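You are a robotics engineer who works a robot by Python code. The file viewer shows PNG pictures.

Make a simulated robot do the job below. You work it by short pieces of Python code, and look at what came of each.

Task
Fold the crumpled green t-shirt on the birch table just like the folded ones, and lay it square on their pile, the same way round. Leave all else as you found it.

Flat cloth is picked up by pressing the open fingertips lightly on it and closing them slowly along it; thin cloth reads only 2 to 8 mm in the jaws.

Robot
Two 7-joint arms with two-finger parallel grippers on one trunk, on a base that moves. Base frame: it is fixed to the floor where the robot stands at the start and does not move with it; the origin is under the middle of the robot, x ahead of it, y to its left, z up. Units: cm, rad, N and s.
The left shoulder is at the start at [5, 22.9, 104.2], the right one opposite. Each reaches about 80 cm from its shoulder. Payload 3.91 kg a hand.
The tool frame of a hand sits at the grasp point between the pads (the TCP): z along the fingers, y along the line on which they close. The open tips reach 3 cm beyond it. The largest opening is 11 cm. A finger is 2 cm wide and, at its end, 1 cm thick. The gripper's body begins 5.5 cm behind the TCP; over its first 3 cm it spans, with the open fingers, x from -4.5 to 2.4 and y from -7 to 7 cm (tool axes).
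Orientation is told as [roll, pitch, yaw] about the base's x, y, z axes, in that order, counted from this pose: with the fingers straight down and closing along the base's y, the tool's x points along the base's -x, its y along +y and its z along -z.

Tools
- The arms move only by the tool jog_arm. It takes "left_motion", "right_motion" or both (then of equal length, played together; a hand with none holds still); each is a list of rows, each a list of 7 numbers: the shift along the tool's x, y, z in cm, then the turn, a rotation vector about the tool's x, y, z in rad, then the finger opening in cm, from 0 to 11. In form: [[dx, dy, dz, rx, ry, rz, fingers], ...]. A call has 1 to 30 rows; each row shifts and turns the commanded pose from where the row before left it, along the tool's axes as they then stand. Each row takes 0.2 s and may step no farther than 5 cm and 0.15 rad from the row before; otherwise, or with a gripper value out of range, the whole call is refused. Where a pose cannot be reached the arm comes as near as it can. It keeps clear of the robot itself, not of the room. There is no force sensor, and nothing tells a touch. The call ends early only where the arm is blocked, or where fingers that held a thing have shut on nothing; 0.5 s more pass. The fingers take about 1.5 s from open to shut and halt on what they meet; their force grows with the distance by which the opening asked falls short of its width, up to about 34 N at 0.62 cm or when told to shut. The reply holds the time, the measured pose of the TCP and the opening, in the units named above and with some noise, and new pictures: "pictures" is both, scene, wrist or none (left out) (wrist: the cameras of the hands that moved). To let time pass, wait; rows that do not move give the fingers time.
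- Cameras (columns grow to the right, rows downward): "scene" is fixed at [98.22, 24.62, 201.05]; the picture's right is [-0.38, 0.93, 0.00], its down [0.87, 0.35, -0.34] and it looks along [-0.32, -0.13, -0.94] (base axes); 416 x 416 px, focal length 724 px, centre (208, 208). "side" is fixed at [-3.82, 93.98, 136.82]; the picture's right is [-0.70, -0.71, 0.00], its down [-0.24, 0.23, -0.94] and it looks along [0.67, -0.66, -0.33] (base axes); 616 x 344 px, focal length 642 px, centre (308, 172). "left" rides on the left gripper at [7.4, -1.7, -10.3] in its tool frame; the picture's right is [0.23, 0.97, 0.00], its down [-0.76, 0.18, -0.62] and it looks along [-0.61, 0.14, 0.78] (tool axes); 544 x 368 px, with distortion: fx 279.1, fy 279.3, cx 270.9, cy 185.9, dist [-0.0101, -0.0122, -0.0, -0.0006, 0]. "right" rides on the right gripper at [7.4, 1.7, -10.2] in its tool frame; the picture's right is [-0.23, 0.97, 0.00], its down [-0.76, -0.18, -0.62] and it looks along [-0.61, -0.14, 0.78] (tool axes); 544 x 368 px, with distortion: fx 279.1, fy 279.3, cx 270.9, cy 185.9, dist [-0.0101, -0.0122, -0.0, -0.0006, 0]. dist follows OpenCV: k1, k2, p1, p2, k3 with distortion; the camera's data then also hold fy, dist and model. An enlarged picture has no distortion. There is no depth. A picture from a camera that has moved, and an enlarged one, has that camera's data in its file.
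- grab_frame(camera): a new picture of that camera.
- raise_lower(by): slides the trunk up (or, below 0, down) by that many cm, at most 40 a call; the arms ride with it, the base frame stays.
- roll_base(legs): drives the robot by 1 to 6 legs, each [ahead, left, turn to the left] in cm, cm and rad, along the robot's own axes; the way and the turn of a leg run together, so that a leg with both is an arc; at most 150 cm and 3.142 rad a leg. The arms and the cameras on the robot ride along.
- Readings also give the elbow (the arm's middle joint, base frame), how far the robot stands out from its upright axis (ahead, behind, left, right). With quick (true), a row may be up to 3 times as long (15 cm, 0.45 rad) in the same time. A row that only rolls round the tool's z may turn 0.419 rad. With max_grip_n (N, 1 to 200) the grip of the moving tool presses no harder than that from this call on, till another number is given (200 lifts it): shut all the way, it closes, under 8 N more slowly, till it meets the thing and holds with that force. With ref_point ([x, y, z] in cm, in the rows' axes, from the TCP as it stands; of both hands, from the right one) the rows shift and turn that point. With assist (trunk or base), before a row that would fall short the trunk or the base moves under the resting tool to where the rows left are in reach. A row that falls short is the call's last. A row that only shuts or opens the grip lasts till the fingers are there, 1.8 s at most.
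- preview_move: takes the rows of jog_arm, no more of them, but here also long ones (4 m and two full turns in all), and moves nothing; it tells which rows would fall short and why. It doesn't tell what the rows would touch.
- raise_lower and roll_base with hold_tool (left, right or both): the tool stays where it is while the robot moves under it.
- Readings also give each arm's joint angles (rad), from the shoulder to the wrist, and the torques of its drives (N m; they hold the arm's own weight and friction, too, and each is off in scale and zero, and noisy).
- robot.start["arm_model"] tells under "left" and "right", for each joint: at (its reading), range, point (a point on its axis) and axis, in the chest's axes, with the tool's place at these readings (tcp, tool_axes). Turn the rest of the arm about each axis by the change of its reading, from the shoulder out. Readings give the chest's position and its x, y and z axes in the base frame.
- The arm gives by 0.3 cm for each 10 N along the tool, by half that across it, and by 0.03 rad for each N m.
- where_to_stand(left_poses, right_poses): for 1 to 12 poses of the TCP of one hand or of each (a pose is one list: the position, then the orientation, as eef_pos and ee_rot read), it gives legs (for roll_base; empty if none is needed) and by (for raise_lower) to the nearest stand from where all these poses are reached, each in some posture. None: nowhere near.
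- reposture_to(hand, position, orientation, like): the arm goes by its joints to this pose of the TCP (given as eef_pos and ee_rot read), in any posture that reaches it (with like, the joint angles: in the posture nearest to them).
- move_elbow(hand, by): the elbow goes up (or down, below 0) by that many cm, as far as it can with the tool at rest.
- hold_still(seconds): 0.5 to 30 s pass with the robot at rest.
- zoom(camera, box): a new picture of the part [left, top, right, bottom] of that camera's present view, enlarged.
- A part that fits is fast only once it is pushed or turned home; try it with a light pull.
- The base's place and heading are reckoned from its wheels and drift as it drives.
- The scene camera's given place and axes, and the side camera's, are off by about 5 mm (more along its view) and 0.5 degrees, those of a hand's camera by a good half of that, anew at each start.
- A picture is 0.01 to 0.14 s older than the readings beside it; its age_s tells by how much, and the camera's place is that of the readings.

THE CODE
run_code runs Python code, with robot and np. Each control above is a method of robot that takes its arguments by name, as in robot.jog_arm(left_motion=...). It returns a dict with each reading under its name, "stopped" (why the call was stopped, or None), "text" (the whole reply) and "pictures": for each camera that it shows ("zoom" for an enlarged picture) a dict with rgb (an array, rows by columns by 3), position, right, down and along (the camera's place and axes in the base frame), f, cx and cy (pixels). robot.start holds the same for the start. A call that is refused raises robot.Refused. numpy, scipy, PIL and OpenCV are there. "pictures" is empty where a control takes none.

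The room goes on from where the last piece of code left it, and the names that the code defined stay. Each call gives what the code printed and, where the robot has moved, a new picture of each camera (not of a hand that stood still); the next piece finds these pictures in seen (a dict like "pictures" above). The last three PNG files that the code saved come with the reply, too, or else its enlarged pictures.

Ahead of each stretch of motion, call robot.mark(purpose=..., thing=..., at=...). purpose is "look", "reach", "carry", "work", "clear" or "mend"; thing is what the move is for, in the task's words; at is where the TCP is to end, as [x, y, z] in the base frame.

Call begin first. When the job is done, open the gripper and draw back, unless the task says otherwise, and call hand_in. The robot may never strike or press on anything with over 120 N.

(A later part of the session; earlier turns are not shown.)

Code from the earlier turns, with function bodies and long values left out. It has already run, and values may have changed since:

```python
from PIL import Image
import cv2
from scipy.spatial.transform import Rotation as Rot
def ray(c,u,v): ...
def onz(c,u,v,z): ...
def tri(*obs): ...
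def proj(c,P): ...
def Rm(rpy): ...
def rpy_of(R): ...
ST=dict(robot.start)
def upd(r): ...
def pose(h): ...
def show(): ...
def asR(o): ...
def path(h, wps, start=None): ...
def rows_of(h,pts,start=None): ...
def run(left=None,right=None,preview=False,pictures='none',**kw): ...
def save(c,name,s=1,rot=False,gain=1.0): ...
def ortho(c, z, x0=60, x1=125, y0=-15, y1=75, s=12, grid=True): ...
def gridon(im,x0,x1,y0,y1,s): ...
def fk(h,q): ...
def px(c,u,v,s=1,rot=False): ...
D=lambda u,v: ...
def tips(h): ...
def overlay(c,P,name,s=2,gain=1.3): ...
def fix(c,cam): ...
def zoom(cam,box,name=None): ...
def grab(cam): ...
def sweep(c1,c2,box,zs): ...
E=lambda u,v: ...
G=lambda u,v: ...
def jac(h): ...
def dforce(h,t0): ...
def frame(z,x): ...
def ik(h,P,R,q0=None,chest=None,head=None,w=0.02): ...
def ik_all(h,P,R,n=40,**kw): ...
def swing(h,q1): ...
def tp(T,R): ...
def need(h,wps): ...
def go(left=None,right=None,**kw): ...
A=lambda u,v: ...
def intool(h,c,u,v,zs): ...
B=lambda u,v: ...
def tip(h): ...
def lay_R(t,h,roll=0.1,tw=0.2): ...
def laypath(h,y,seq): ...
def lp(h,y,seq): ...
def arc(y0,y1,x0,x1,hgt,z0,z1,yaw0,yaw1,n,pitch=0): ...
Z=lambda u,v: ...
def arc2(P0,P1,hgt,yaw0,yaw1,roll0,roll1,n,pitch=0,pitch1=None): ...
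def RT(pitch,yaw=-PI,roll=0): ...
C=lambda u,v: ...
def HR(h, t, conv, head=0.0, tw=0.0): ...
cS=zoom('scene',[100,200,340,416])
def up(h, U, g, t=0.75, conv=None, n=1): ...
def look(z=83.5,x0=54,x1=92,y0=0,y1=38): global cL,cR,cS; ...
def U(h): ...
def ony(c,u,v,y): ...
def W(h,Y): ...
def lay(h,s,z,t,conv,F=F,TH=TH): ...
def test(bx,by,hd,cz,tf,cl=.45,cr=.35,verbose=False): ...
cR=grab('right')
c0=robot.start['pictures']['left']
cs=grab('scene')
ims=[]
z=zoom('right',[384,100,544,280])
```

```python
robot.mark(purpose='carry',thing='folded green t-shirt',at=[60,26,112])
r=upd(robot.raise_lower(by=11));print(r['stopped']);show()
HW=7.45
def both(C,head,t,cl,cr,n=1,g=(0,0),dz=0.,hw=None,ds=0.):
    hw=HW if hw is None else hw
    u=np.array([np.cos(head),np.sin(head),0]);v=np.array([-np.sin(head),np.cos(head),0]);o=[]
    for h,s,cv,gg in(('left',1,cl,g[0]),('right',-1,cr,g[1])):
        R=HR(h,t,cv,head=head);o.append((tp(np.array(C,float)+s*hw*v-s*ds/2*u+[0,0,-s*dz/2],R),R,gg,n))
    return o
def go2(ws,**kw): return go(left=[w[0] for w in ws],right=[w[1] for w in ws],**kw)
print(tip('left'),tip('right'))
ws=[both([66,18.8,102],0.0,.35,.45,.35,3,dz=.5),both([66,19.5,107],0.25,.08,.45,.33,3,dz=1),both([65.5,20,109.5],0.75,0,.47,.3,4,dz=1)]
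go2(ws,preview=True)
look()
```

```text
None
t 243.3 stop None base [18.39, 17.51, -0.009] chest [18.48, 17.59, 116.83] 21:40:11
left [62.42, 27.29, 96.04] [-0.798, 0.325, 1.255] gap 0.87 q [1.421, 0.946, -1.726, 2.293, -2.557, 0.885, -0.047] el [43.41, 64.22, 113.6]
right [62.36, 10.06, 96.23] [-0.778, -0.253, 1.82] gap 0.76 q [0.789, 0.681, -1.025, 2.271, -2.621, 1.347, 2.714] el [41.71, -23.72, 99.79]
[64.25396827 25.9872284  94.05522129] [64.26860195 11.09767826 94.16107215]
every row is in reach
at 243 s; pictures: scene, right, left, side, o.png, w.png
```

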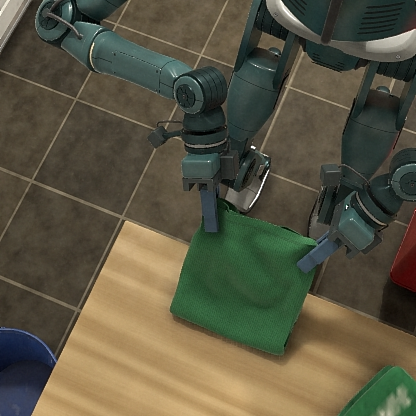

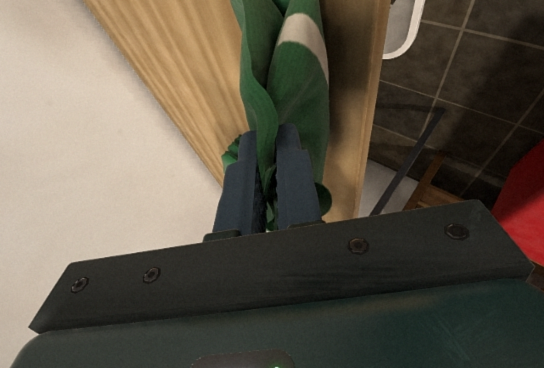

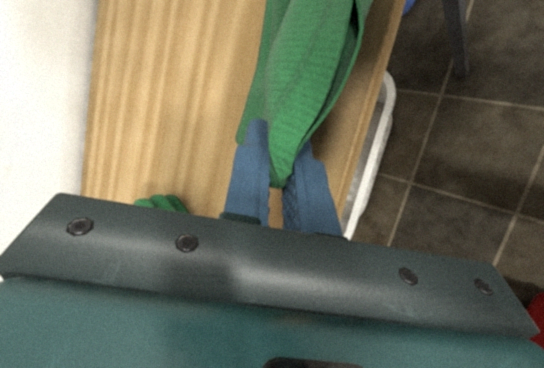

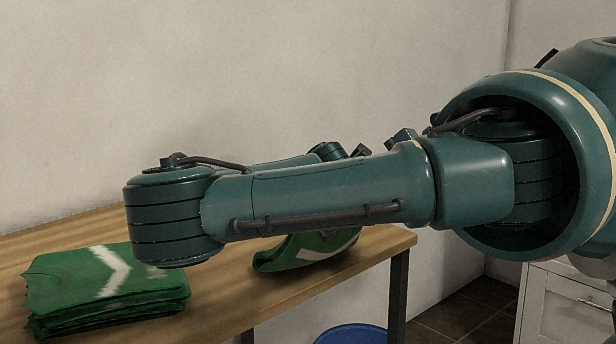

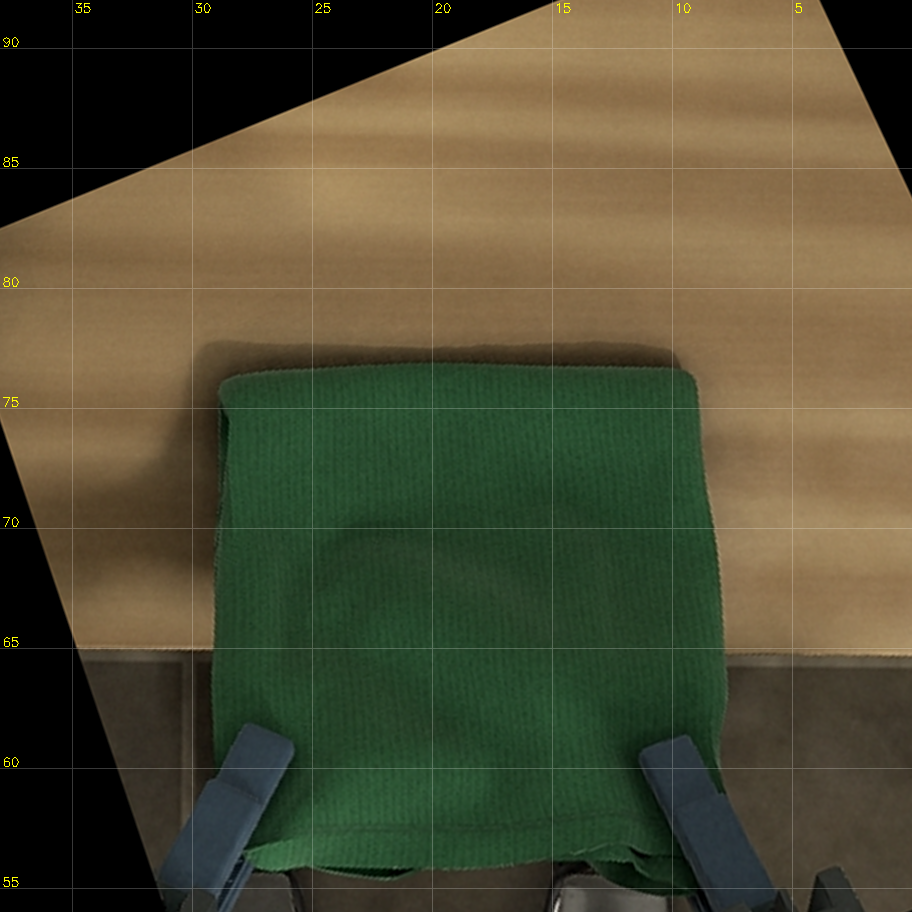

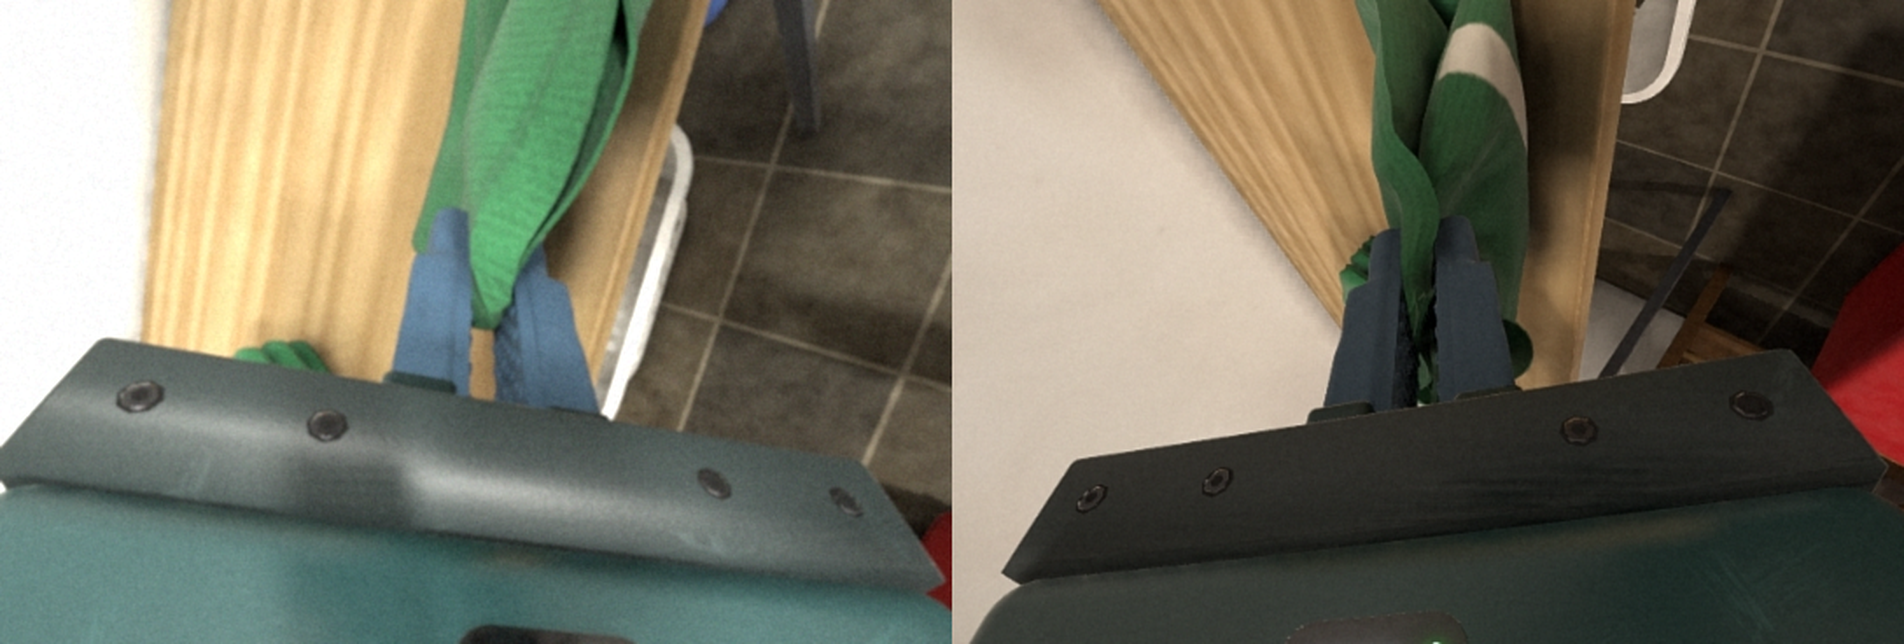

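```python
robot.mark(purpose='carry',thing='folded green t-shirt',at=[60,26,112])
ws=[both([66,18.8,102],0.0,.35,.47,.33,3,dz=.4),both([66,19.5,107],0.2,.08,.49,.31,3,dz=.7),both([65.5,20,109.5],0.75,0,.5,.3,5,dz=.7)]
r=go2(ws);show();print(tip('left'),tip('right'))
look(z=95)
c=zoom('side',[200,100,440,280]); save(c,'s.png',1.5,gain=1.4)
```

```text
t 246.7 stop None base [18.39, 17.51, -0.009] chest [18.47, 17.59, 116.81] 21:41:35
left [59.56, 26.47, 111.83] [0.0, 0.497, 2.319] gap 0.84 q [1.958, 0.827, -1.583, 2.142, -1.454, 1.225, 0.548] el [44.7, 61.71, 125.31]
right [71.24, 13.84, 112.85] [-0.004, -0.299, 2.318] gap 0.76 q [1.709, 0.182, -1.295, 0.981, -1.314, 1.861, 1.719] el [53.7, -9.41, 121.59]
[ 60.53311535  25.42166307 109.19294934] [ 70.64825812  14.49642092 109.98312834]
at 247 s; pictures: scene, right, left, side, o.png, w.png, s.png
```

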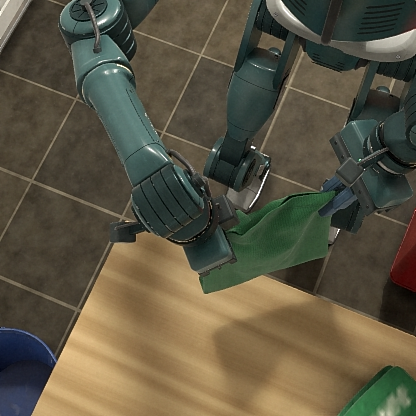

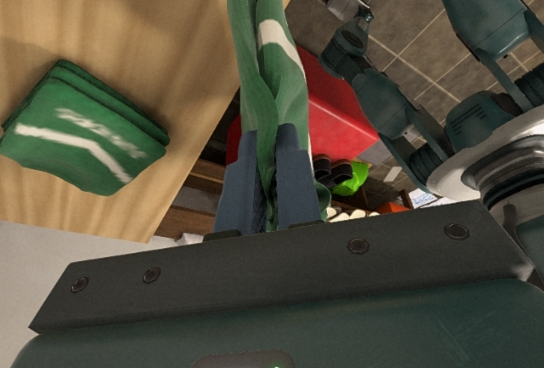

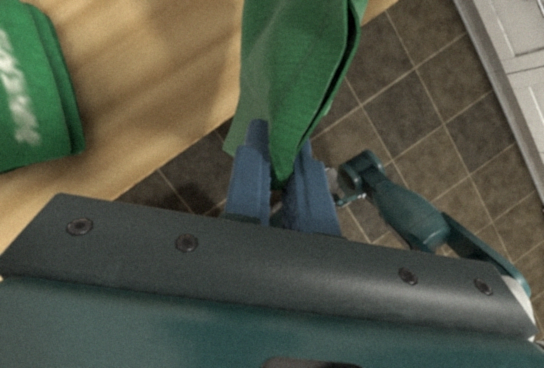

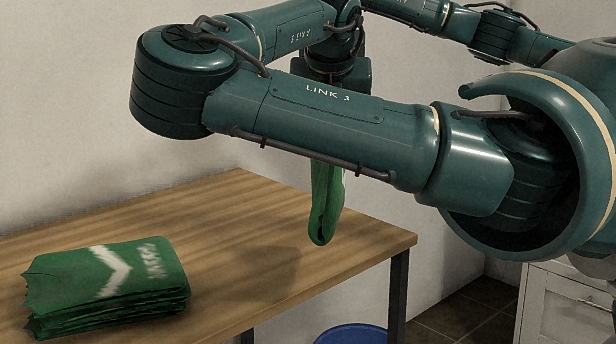

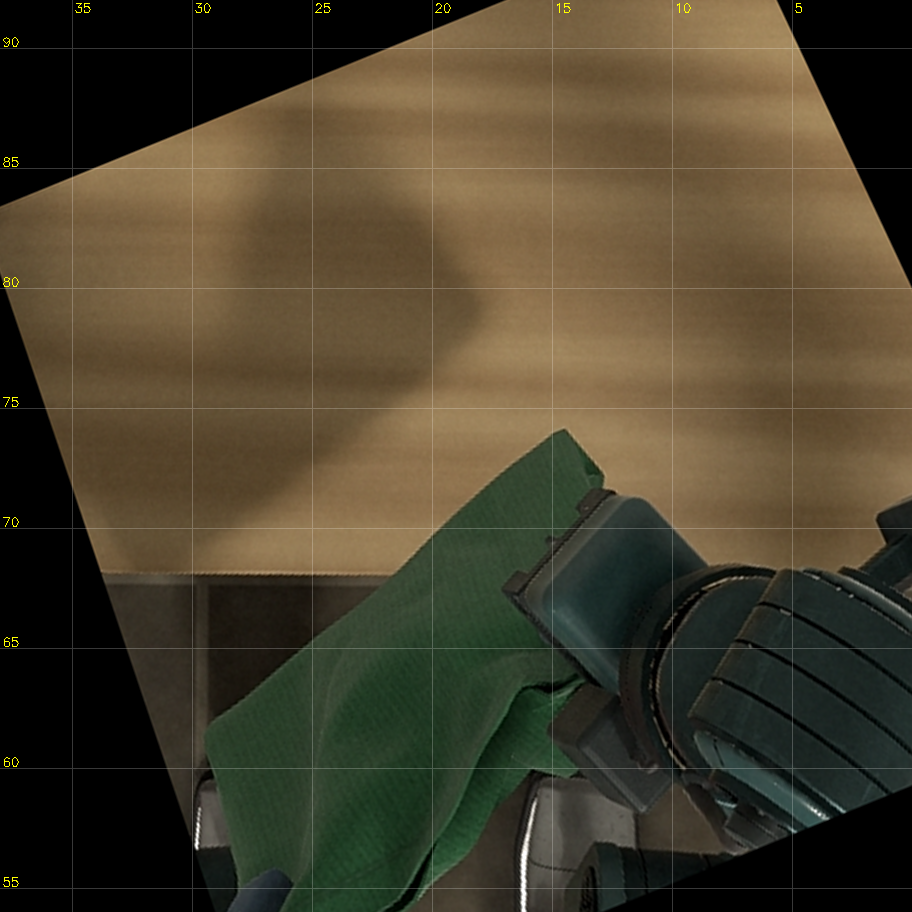

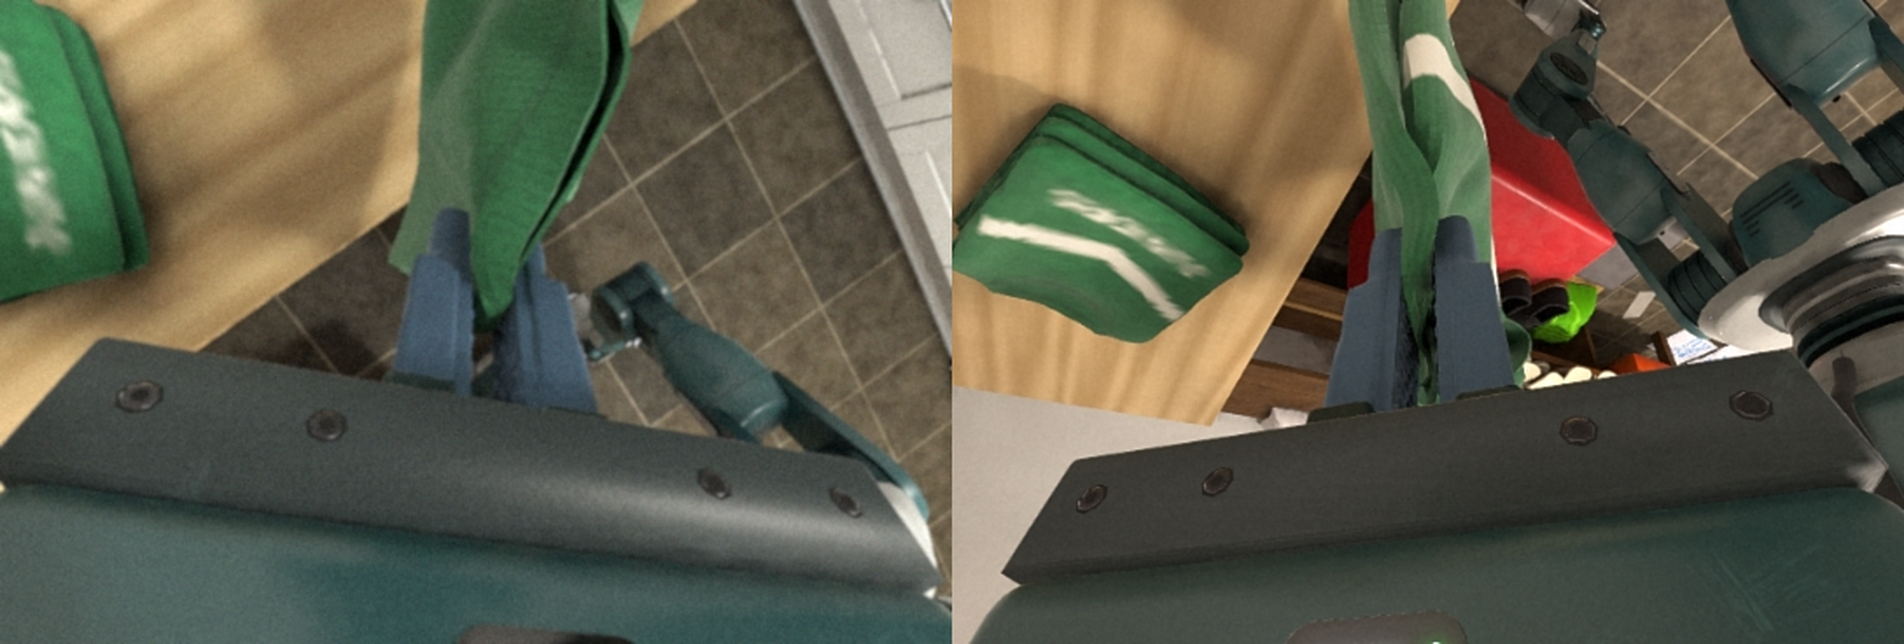

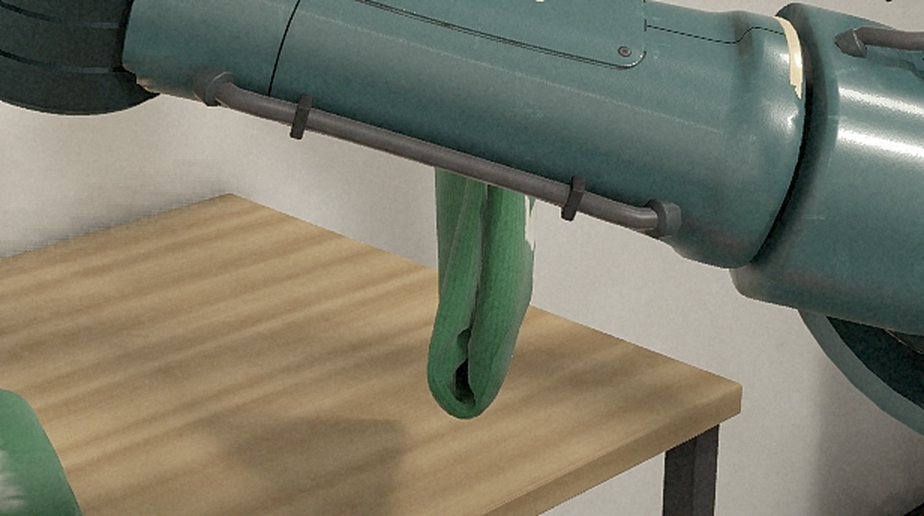

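```python
cs=grab('scene');zs=zoom('scene',[236,0,416,130]);save(zs,'a.png',2,gain=1.5)
zr=zoom('right',[300,0,544,240]);save(zr,'b.png',2,gain=1.6)
uv=proj(cS,np.array([[61.0,29.3,95]]))[0]
print(tri(px(c,465,416,1.5),(cS,*uv)))
sd=zoom('side',[456,200,616,344]);save(sd,'c.png',1.5,gain=1.7)
```

```text
(array([59.38, 28.86, 91.9 ]), [0.8, 0.8])
at 247 s; pictures: a.png, b.png, c.png
```

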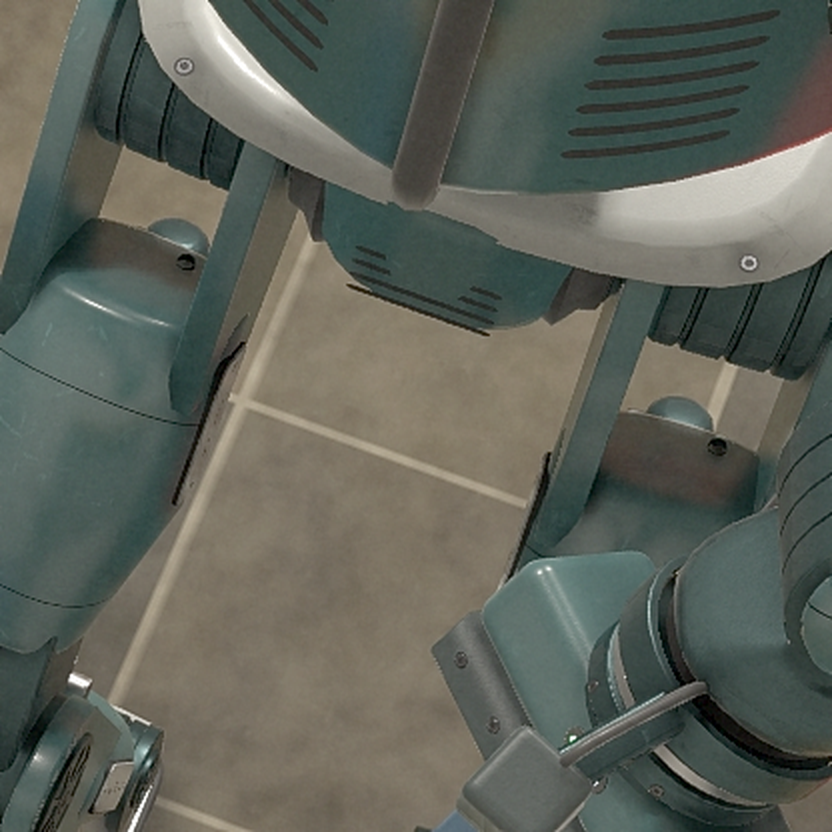

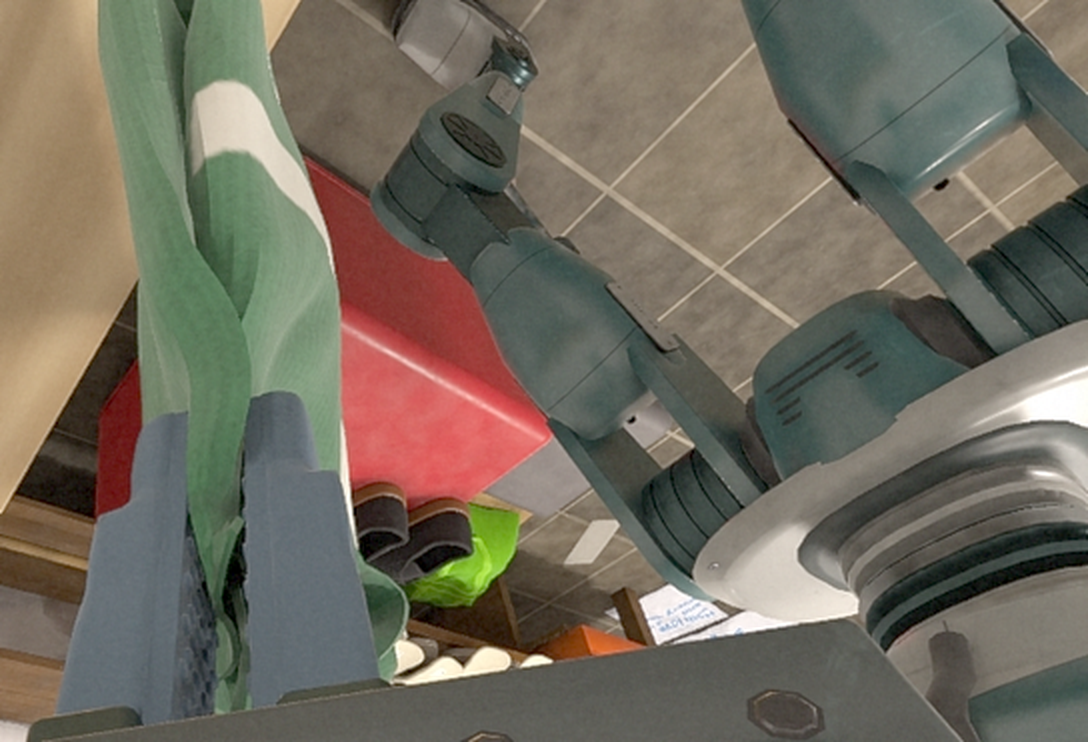

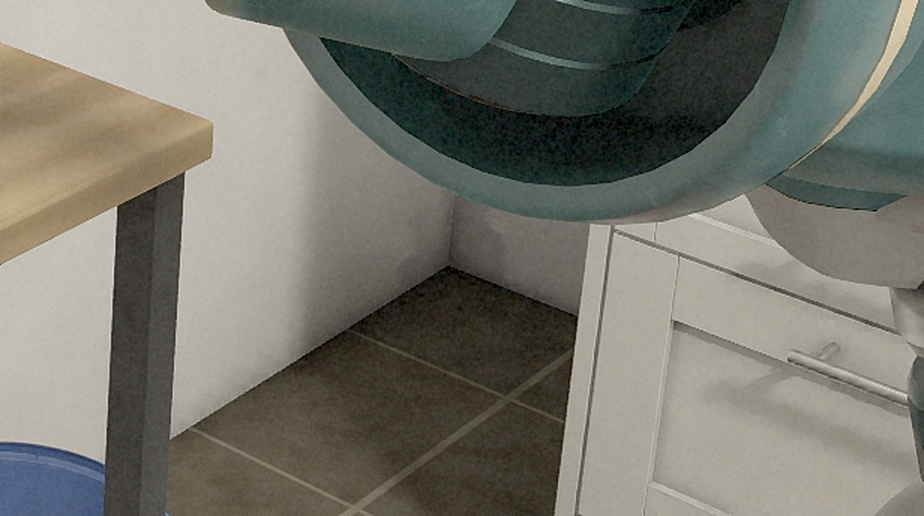

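```python
b=np.array([18.39,17.51,0])
for nm,a,bb in(('screwL',(750,262),(714,566)),('holeL',(717,447),(632,419)),('holeR',(186,262),(941,186)),('barR_end',(178,402),(862,165))):
    p,e=tri(px(zs,*a,2),px(zr,*bb,2));print(nm,(p-b).round(1),e)
print('bar outer R at z70',onz(zs,60/2,30/2,72)-b, 'knee L',[(z,(onz(zr,372/2,195/2,z)-b).round(1)) for z in(25,30,35,40)])
print('bench top edge',[(z,onz(zr,345/2,315/2,z).round(1),onz(zr,550/2,435/2,z).round(1)) for z in(25,30,35,40)], 'bottom',onz(zr,310/2,160/2,0),onz(zr,365/2,195/2,0))
print('knee R scene',[(z,(onz(cs,228,189,z)-b).round(1)) for z in(25,30,35,40)])
```

```text
screwL [-0.4 12.1 86.7] [0.0, 0.0]
holeL [-3.9 14.4 67.4] [0.01, 0.01]
holeR [ -3.4 -11.1  68.3] [0.16, 0.16]
barR_end [ 3.5 -9.  68.3] [0.32, 0.32]
bar outer R at z70 [-10.35874842 -20.04711721  72.        ] knee L [(25, array([ 9.4, 25.2, 25. ])), (30, array([12. , 23.2, 30. ])), (35, array([14.6, 21.3, 35. ])), (40, array([17.1, 19.3, 40. ]))]
bench top edge [(25, array([20.1, 58.6, 25. ]), array([-25.6,  62.2,  25. ])), (30, array([23. , 55.9, 30. ]), array([-20.3,  59.2,  30. ])), (35, array([26. , 53.1, 35. ]), array([-14.9,  56.3,  35. ])), (40, array([29. , 50.3, 40. ]), array([-9.5, 53.3, 40. ]))] bottom [26.76069312 52.4909992   0.        ] [16.01452509 52.97356456  0.        ]
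knee R scene [(25, array([ 12.1, -14.6,  25. ])), (30, array([ 14., -14.,  30.])), (35, array([ 15.9, -13.4,  35. ])), (40, array([ 17.8, -12.7,  40. ]))]
at 247 s; pictures: none, as the robot has not moved
```

```python
for (bx,by,hd) in((43.5,28.5,.9),(43.5,28.5,.97),(44,28,.95),(42.5,28,.95)):
    D=Rot.from_euler('z',-hd).as_matrix()@(np.array([32,52,0])-[bx,by,0])
    print(bx,by,hd,'bench',D.round(1),[(tf,{k[0]:(float(v[0]),float(v[1]),float(v[2])) for k,v in test(bx,by,hd,116.8,tf,cl=.5,cr=.28).items()}) for tf in(-.4,-.55,-.7)])
c0=robot.start['pictures']['left'];c1=robot.start['pictures']['right']
Image.fromarray(np.hstack([np.array(ortho(c,22,55,115,-15,70,8)) for c in(c0,c1)])).point(lambda v:int(255*(v/255)**.7)).save('a.png')
cR=grab('right');cL=grab('left')
Image.fromarray(np.hstack([np.array(ortho(c,87.3,64,104,32,72,18)) for c in(cR,cL)])).save('b.png')
```

```text
43.5 28.5 0.9 bench [11.3 23.6  0. ] [(-0.4, {'l': (0.0, 1.18, 1.28), 'r': (0.0, 0.39, 1.98)}), (-0.55, {'l': (0.0, 1.03, 1.38), 'r': (1.8, 0.18, 1.98)}), (-0.7, {'l': (0.0, 0.85, 1.49), 'r': (3.8, 0.25, 1.98)})]
43.5 28.5 0.97 bench [12.9 22.8  0. ] [(-0.4, {'l': (0.0, 1.07, 1.3), 'r': (0.0, 0.66, 1.96)}), (-0.55, {'l': (0.0, 0.9, 1.42), 'r': (0.6, 0.27, 1.98)}), (-0.7, {'l': (0.0, 0.68, 1.54), 'r': (2.7, 0.33, 1.98)})]
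44 28 0.95 bench [12.5 23.7  0. ] [(-0.4, {'l': (0.0, 1.11, 1.3), 'r': (0.0, 0.59, 1.96)}), (-0.55, {'l': (0.0, 0.95, 1.41), 'r': (0.9, 0.24, 1.98)}), (-0.7, {'l': (0.0, 0.75, 1.53), 'r': (3.1, 0.3, 1.98)})]
42.5 28 0.95 bench [13.4 22.5  0. ] [(-0.4, {'l': (0.0, 1.02, 1.31), 'r': (0.0, 0.42, 1.98)}), (-0.55, {'l': (0.0, 0.84, 1.43), 'r': (1.6, 0.19, 1.98)}), (-0.7, {'l': (0.0, 0.6, 1.56), 'r': (3.8, 0.26, 1.98)})]
at 247 s; pictures: a.png, b.png
```

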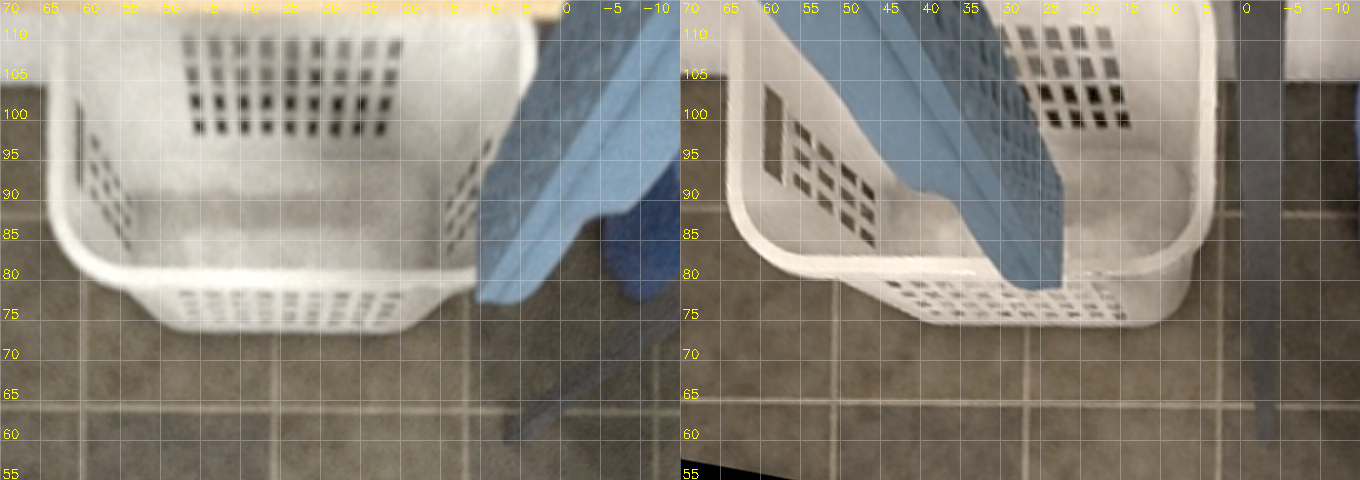

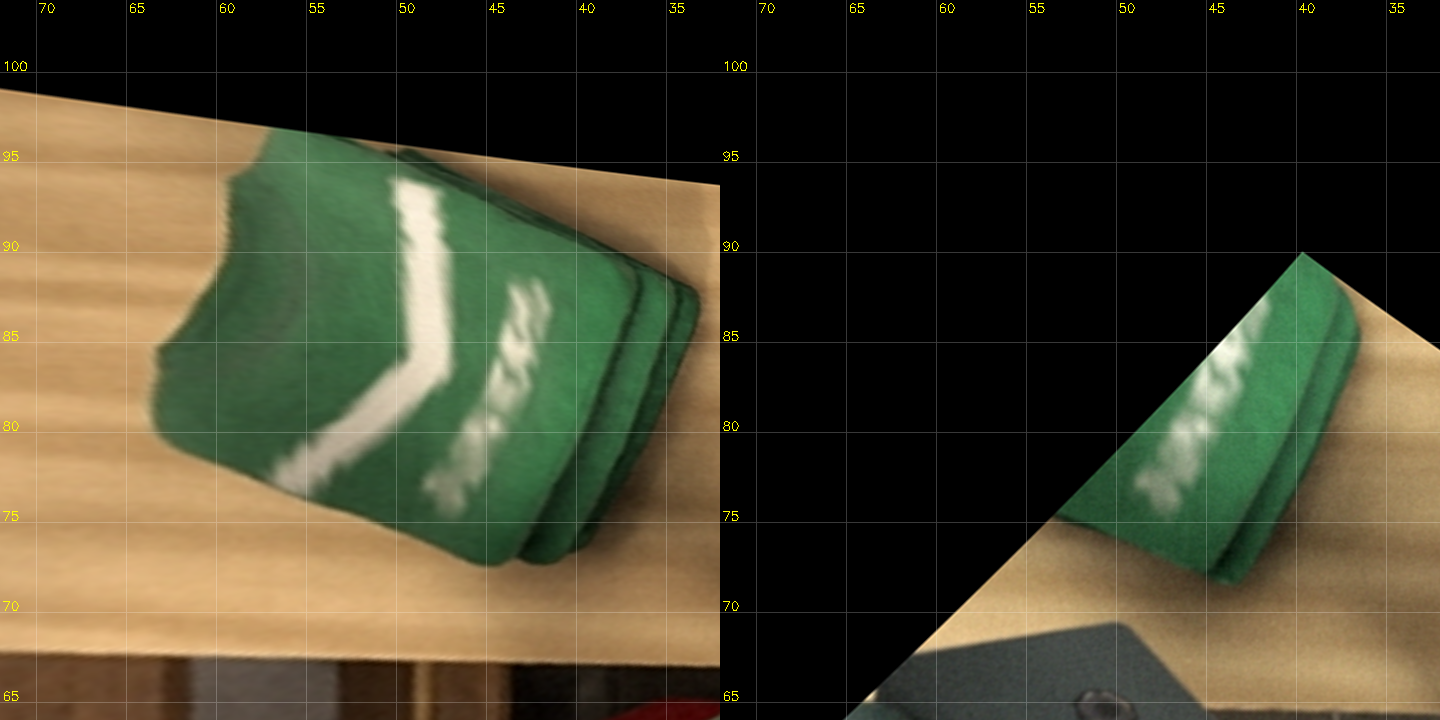

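```python
def leg(x,y,h):
    x0,y0,h0=ST['robot x, y, heading'];th=h-h0
    d=np.array([[np.cos(h0),np.sin(h0)],[-np.sin(h0),np.cos(h0)]])@[x-x0,y-y0]
    V=np.eye(2) if abs(th)<1e-6 else np.array([[np.sin(th),-(1-np.cos(th))],[1-np.cos(th),np.sin(th)]])/th
    a=np.linalg.solve(V,d);return [float(a[0]),float(a[1]),float(th)]
robot.mark(purpose='carry',thing='folded green t-shirt to the pile',at=[73,44.5,112])
r=upd(robot.roll_base(legs=[leg(37.3,22.3,.36)]));print(r['stopped']);show();print(tip('left'),tip('right'))
if not r['stopped']:
    r=upd(robot.roll_base(legs=[leg(43.5,28.5,.98)],hold_tool='both'));print(r['stopped']);show();print(tip('left'),tip('right'))
cR=grab('right');cL=grab('left')
Image.fromarray(np.hstack([np.array(ortho(c,87.3,64,104,32,72,22)) for c in(cR,cL)])).save('b.png')
Image.fromarray(np.hstack([cL['rgb'],cR['rgb']])).resize((1904,644),Image.LANCZOS).save('w.png')
```

```text
None
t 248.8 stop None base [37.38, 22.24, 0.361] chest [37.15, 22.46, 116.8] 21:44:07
left [72.25, 45.57, 111.82] [0.002, 0.497, 2.688] gap 0.84 q [1.958, 0.827, -1.583, 2.142, -1.454, 1.225, 0.548] el [45.7, 73.09, 125.22]
right [87.68, 37.98, 112.85] [-0.003, -0.296, 2.686] gap 0.76 q [1.709, 0.182, -1.295, 0.983, -1.314, 1.861, 1.721] el [79.7, 10.02, 121.58]
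[ 73.53309897  44.93782228 109.18295461] [ 86.89813272  38.37311492 109.98048014]
stopped in leg 1: the robot was blocked (the scanner: something stands in the base's way); the commanded pose is now the measured one
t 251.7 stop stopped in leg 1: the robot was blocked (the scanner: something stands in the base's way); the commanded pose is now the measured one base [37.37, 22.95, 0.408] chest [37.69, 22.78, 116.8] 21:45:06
left [72.27, 45.55, 111.78] [0.0, 0.495, 2.686] gap 0.84 q [1.948, 0.768, -1.574, 2.122, -1.452, 1.216, 0.545] el [45.6, 72.99, 125.49]
right [87.69, 37.92, 112.88] [-0.005, -0.296, 2.688] gap 0.76 q [1.695, 0.284, -1.285, 1.11, -1.3, 1.854, 1.791] el [81.59, 9.3, 121.1]
[ 73.54973587  44.92296592 109.14009387] [ 86.90998352  38.31694056 110.0105031 ]
at 252 s; pictures: scene, right, left, side, b.png, w.png
```

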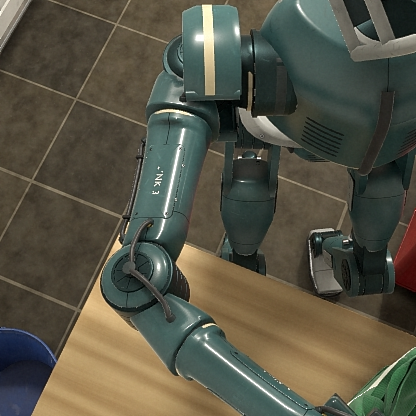

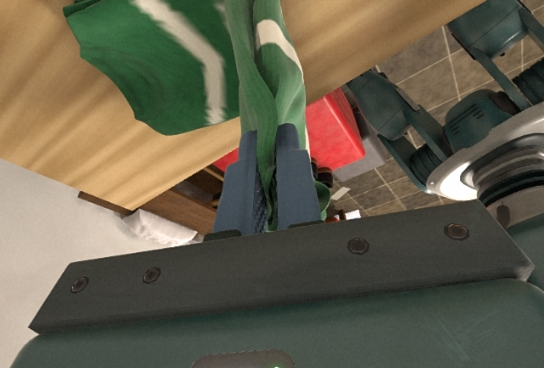

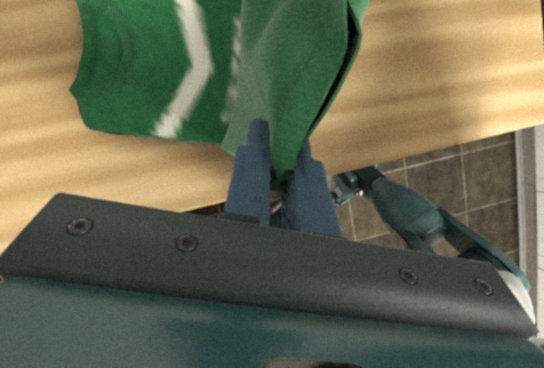

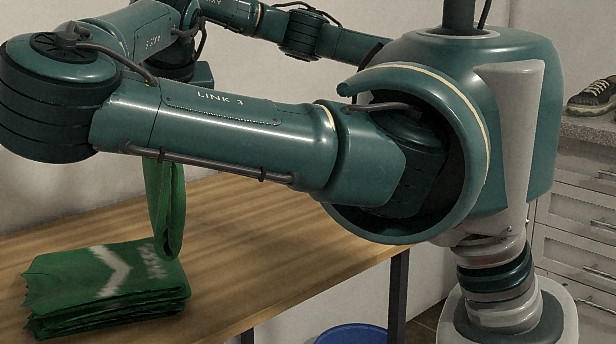

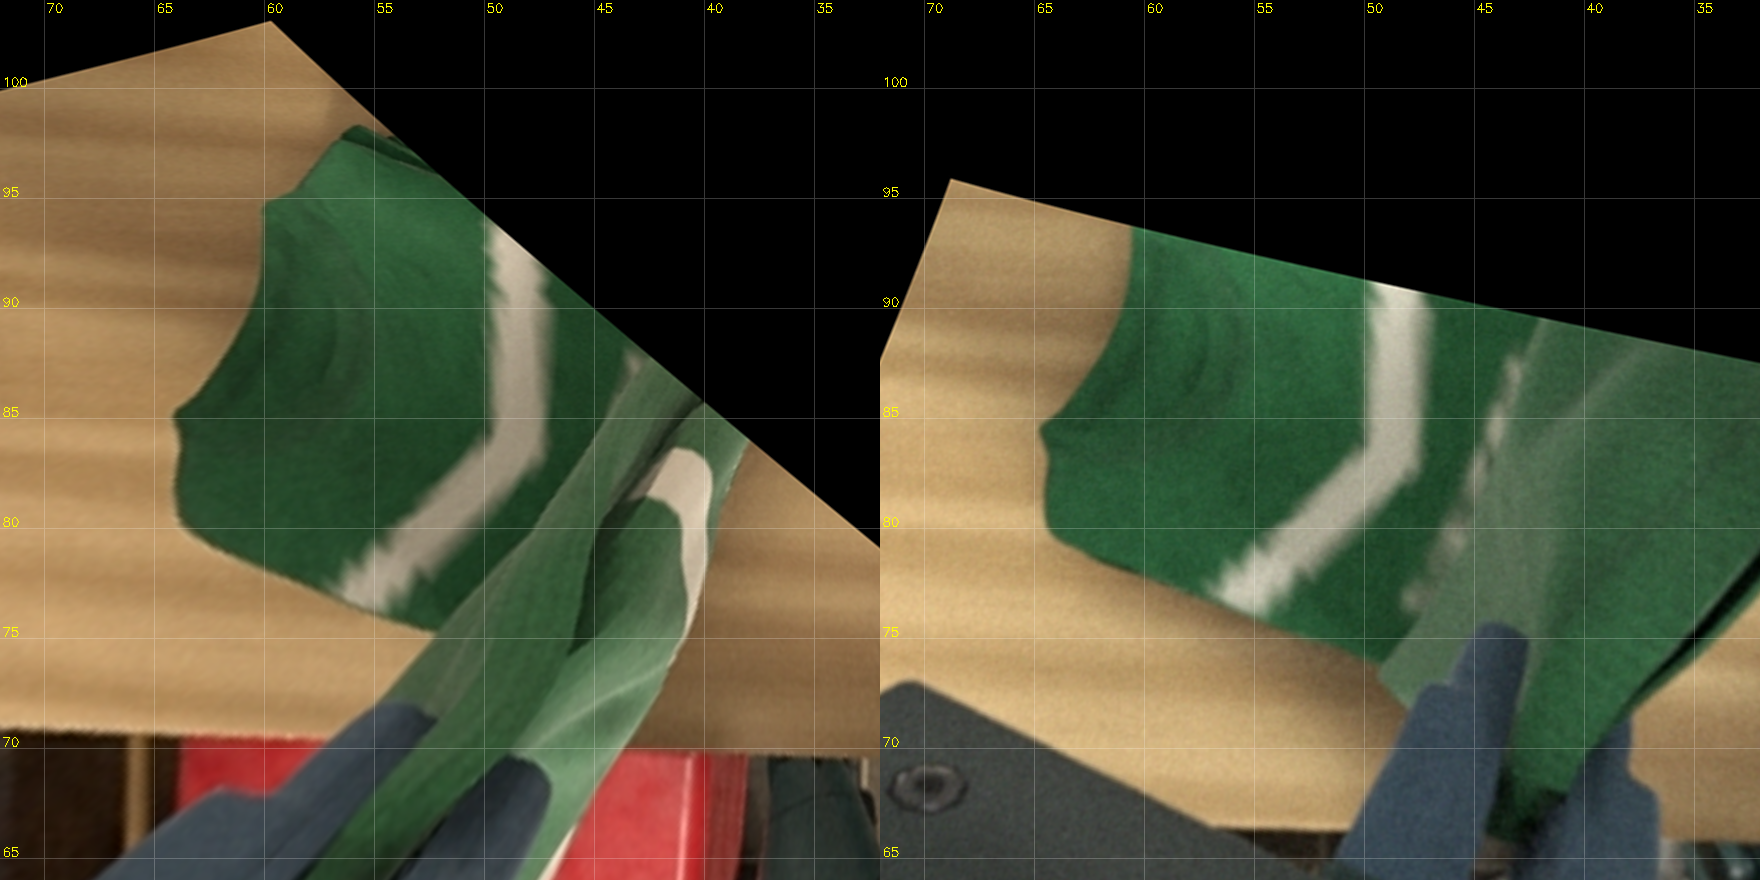

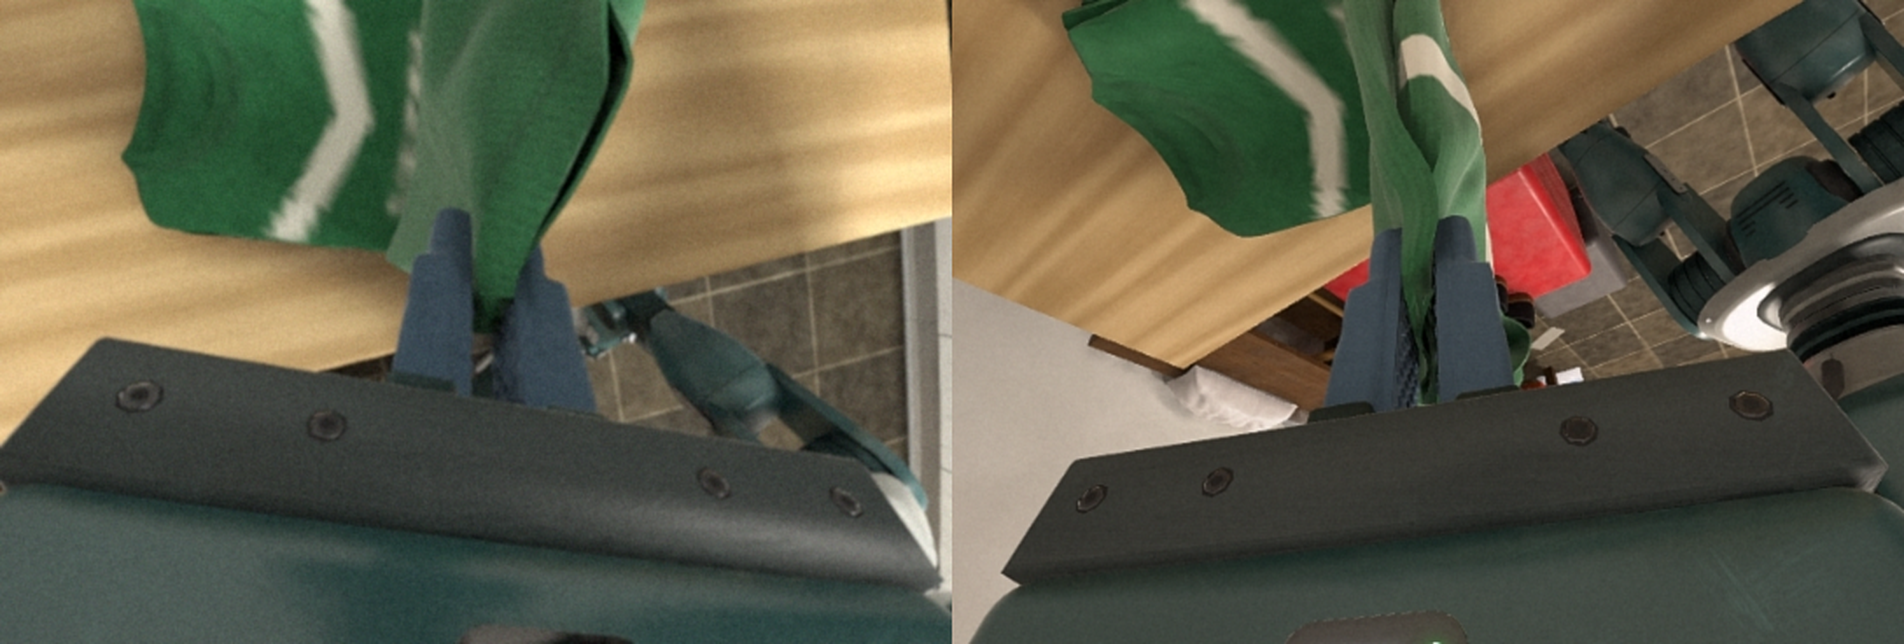

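```python
def reg(c,ref,z=87.0,box=(64,104,32,72),s=10):
    # rigid shift of the pile's white print between the stored picture and this one
    def pts(c):
        im=np.array(ortho(c,z,*box,s,False)).astype(float);m=(im.min(2)>125)&(abs(im[...,0]-im[...,2])<45)&(im[...,1]>im[...,0]-22)
        n,l,st,ce=cv2.connectedComponentsWithStats(m.astype(np.uint8));return [(int(st[i,4]),(box[1]-ce[i,1]/s).round(1),(box[3]-ce[i,0]/s).round(1)) for i in range(1,n) if st[i,4]>300]
    return pts(c),pts(ref)
print(cR['position'],cL['position'])
# same points in both hand cameras
for nm,a,b in(('collarL',(85.2,64.1),(84.5,64.7)),('chevL',(76.2,56.0),(76.0,56.0)),('chev apex low',(83.0,47.3),(82.6,47.4)),('chev apex top',(84.0,49.8),(83.5,49.8)),('shL',(80.1,63.7),(79.7,64.2))):
    print(nm,tri((cR,*proj(cR,np.array([[*a,87.3]]))[0]),(cL,*proj(cL,np.array([[*b,87.3]]))[0])))
F2=np.array([81.2,40.9,0]);TH2=1.195
def test2(bx,by,hd,cz,tf,cl=.5,cr=.28,verbose=False):
    o={}
    for h,cv,sf in(('left',cl,17.2),('right',cr,18.0)):
        q=np.array(ST[h+'_joint angles']);w=0
        for s,z,t in((0,109,0),(1,105,0),(7,101,tf*.5),(13,95.5,tf*.8),(sf,89.5,tf)):
            P,R=lay(h,s,z,t,cv,F2,TH2);q,e,a,el=ik(h,P,R,q,chest=[bx,by,cz],head=hd);w=max(w,e+a*10)
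            if verbose: print(h,s,z,t,q,e,a,el)
        o[h[0]]=(round(float(w),1),float(q[3]),float(q[5]))
    return o
for b in((37.37,22.95,.408),(35,22,.8),(35.2,21.3,1.0),(35.8,21.8,1.08),(36.6,22.5,1.17)):
  for cl,cr in((.5,.28),(.6,.18)):
    print(b,cl,cr,[(tf,test2(*b,116.8,tf,cl,cr)) for tf in(0,-.2,-.35)])
```

```text
[ 95.89  31.96 120.57] [ 74.43  46.35 124.34]
collarL (array([84.82, 65.28, 86.1 ]), [0.02, 0.02])
chevL (array([76.04, 56.11, 87.08]), [0.05, 0.05])
chev apex low (array([82.76, 47.47, 86.78]), [0.07, 0.07])
chev apex top (array([83.73, 49.97, 86.74]), [0.14, 0.14])
shL (array([79.76, 64.5 , 86.55]), [0.07, 0.07])
(37.37, 22.95, 0.408) 0.5 0.28 [(0, {'l': (0.0, 1.73, 0.83), 'r': (6.1, 0.13, 1.31)}), (-0.2, {'l': (0.0, 1.6, 0.89), 'r': (8.8, 0.13, 1.36)}), (-0.35, {'l': (0.0, 1.48, 0.96), 'r': (11.0, 0.13, 1.4)})]
(37.37, 22.95, 0.408) 0.6 0.18 [(0, {'l': (0.0, 1.78, 0.72), 'r': (5.5, 0.13, 1.3)}), (-0.2, {'l': (0.0, 1.65, 0.77), 'r': (8.4, 0.13, 1.35)}), (-0.35, {'l': (0.0, 1.55, 0.86), 'r': (10.5, 0.13, 1.4)})]
(35, 22, 0.8) 0.5 0.28 [(0, {'l': (0.0, 1.1, 0.94), 'r': (1.3, 0.13, 1.53)}), (-0.2, {'l': (0.0, 0.88, 1.09), 'r': (4.0, 0.13, 1.58)}), (-0.35, {'l': (0.0, 0.65, 1.24), 'r': (6.1, 0.13, 1.62)})]
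(35, 22, 0.8) 0.6 0.18 [(0, {'l': (0.0, 1.18, 0.83), 'r': (0.6, 0.13, 1.52)}), (-0.2, {'l': (0.0, 0.98, 0.99), 'r': (3.5, 0.13, 1.57)}), (-0.35, {'l': (0.0, 0.79, 1.13), 'r': (5.6, 0.13, 1.61)})]
(35.2, 21.3, 1.0) 0.5 0.28 [(0, {'l': (0.0, 0.7, 1.02), 'r': (0.0, 0.67, 1.55)}), (-0.2, {'l': (0.4, 0.25, 1.21), 'r': (1.1, 0.13, 1.7)}), (-0.35, {'l': (2.0, 0.2, 1.25), 'r': (3.3, 0.13, 1.74)})]
(35.2, 21.3, 1.0) 0.6 0.18 [(0, {'l': (0.0, 0.82, 0.93), 'r': (0.0, 0.78, 1.53)}), (-0.2, {'l': (0.0, 0.45, 1.13), 'r': (0.6, 0.13, 1.7)}), (-0.35, {'l': (1.1, 0.16, 1.24), 'r': (2.7, 0.13, 1.74)})]
(35.8, 21.8, 1.08) 0.5 0.28 [(0, {'l': (0.0, 0.58, 1.04), 'r': (0.0, 0.91, 1.51)}), (-0.2, {'l': (1.4, 0.4, 1.13), 'r': (0.0, 0.46, 1.73)}), (-0.35, {'l': (3.0, 0.34, 1.18), 'r': (1.5, 0.13, 1.81)})]
(35.8, 21.8, 1.08) 0.6 0.18 [(0, {'l': (0.0, 0.71, 0.95), 'r': (0.0, 0.99, 1.5)}), (-0.2, {'l': (0.5, 0.35, 1.11), 'r': (0.0, 0.6, 1.71)}), (-0.35, {'l': (2.0, 0.3, 1.16), 'r': (0.9, 0.13, 1.81)})]
(36.6, 22.5, 1.17) 0.5 0.28 [(0, {'l': (1.0, 0.63, 1.01), 'r': (0.0, 1.12, 1.46)}), (-0.2, {'l': (2.8, 0.55, 1.06), 'r': (0.0, 0.82, 1.68)}), (-0.35, {'l': (4.2, 0.49, 1.1), 'r': (0.0, 0.45, 1.84)})]
(36.6, 22.5, 1.17) 0.6 0.18 [(0, {'l': (0.0, 0.6, 0.98), 'r': (0.0, 1.19, 1.46)}), (-0.2, {'l': (1.7, 0.51, 1.03), 'r': (0.0, 0.9, 1.67)}), (-0.35, {'l': (3.1, 0.46, 1.08), 'r': (0.0, 0.58, 1.82)})]
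at 252 s; pictures: none, as the robot has not moved
```

```python
def legs(ps):
    out=[];s=ST['robot x, y, heading']
    for p in ps:
        out.append(leg(*p));ST['robot x, y, heading']=list(p)
    ST['robot x, y, heading']=s;return out
L=legs([(34.8,21.5,.66),(36.0,22.0,1.04)]);print(L)
robot.mark(purpose='carry',thing='folded green t-shirt to the pile',at=[72.3,45.5,111.8])
r=upd(robot.roll_base(legs=L,hold_tool='both'));print(r['stopped']);show();print(tip('left'),tip('right'))
cR=grab('right');cL=grab('left')
Image.fromarray(np.hstack([np.array(ortho(c,86.7,64,104,32,72,22)) for c in(cR,cL)])).save('b.png')
Image.fromarray(np.hstack([cL['rgb'],cR['rgb']])).resize((1904,644),Image.LANCZOS).save('w.png')
```

```text
[[-2.9580420799115723, 0.060110694729439765, 0.25200000000000006], [1.1746748585906333, -0.574998246846811, 0.38]]
None
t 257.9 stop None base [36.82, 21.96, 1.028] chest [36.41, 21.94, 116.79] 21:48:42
left [72.5, 45.2, 111.8] [0.003, 0.495, 2.683] gap 0.84 q [1.833, -0.037, -1.482, 1.471, -1.337, 1.176, 0.045] el [37.41, 62.0, 124.89]
right [87.84, 37.51, 112.86] [-0.007, -0.295, 2.681] gap 0.76 q [1.614, 1.295, -1.162, 1.747, -1.19, 1.876, 2.072] el [89.0, 8.09, 118.01]
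[ 73.77385909  44.56106231 109.16010575] [ 87.06802824  37.91648526 109.9896639 ]
at 258 s; pictures: scene, right, left, side, b.png, w.png
```

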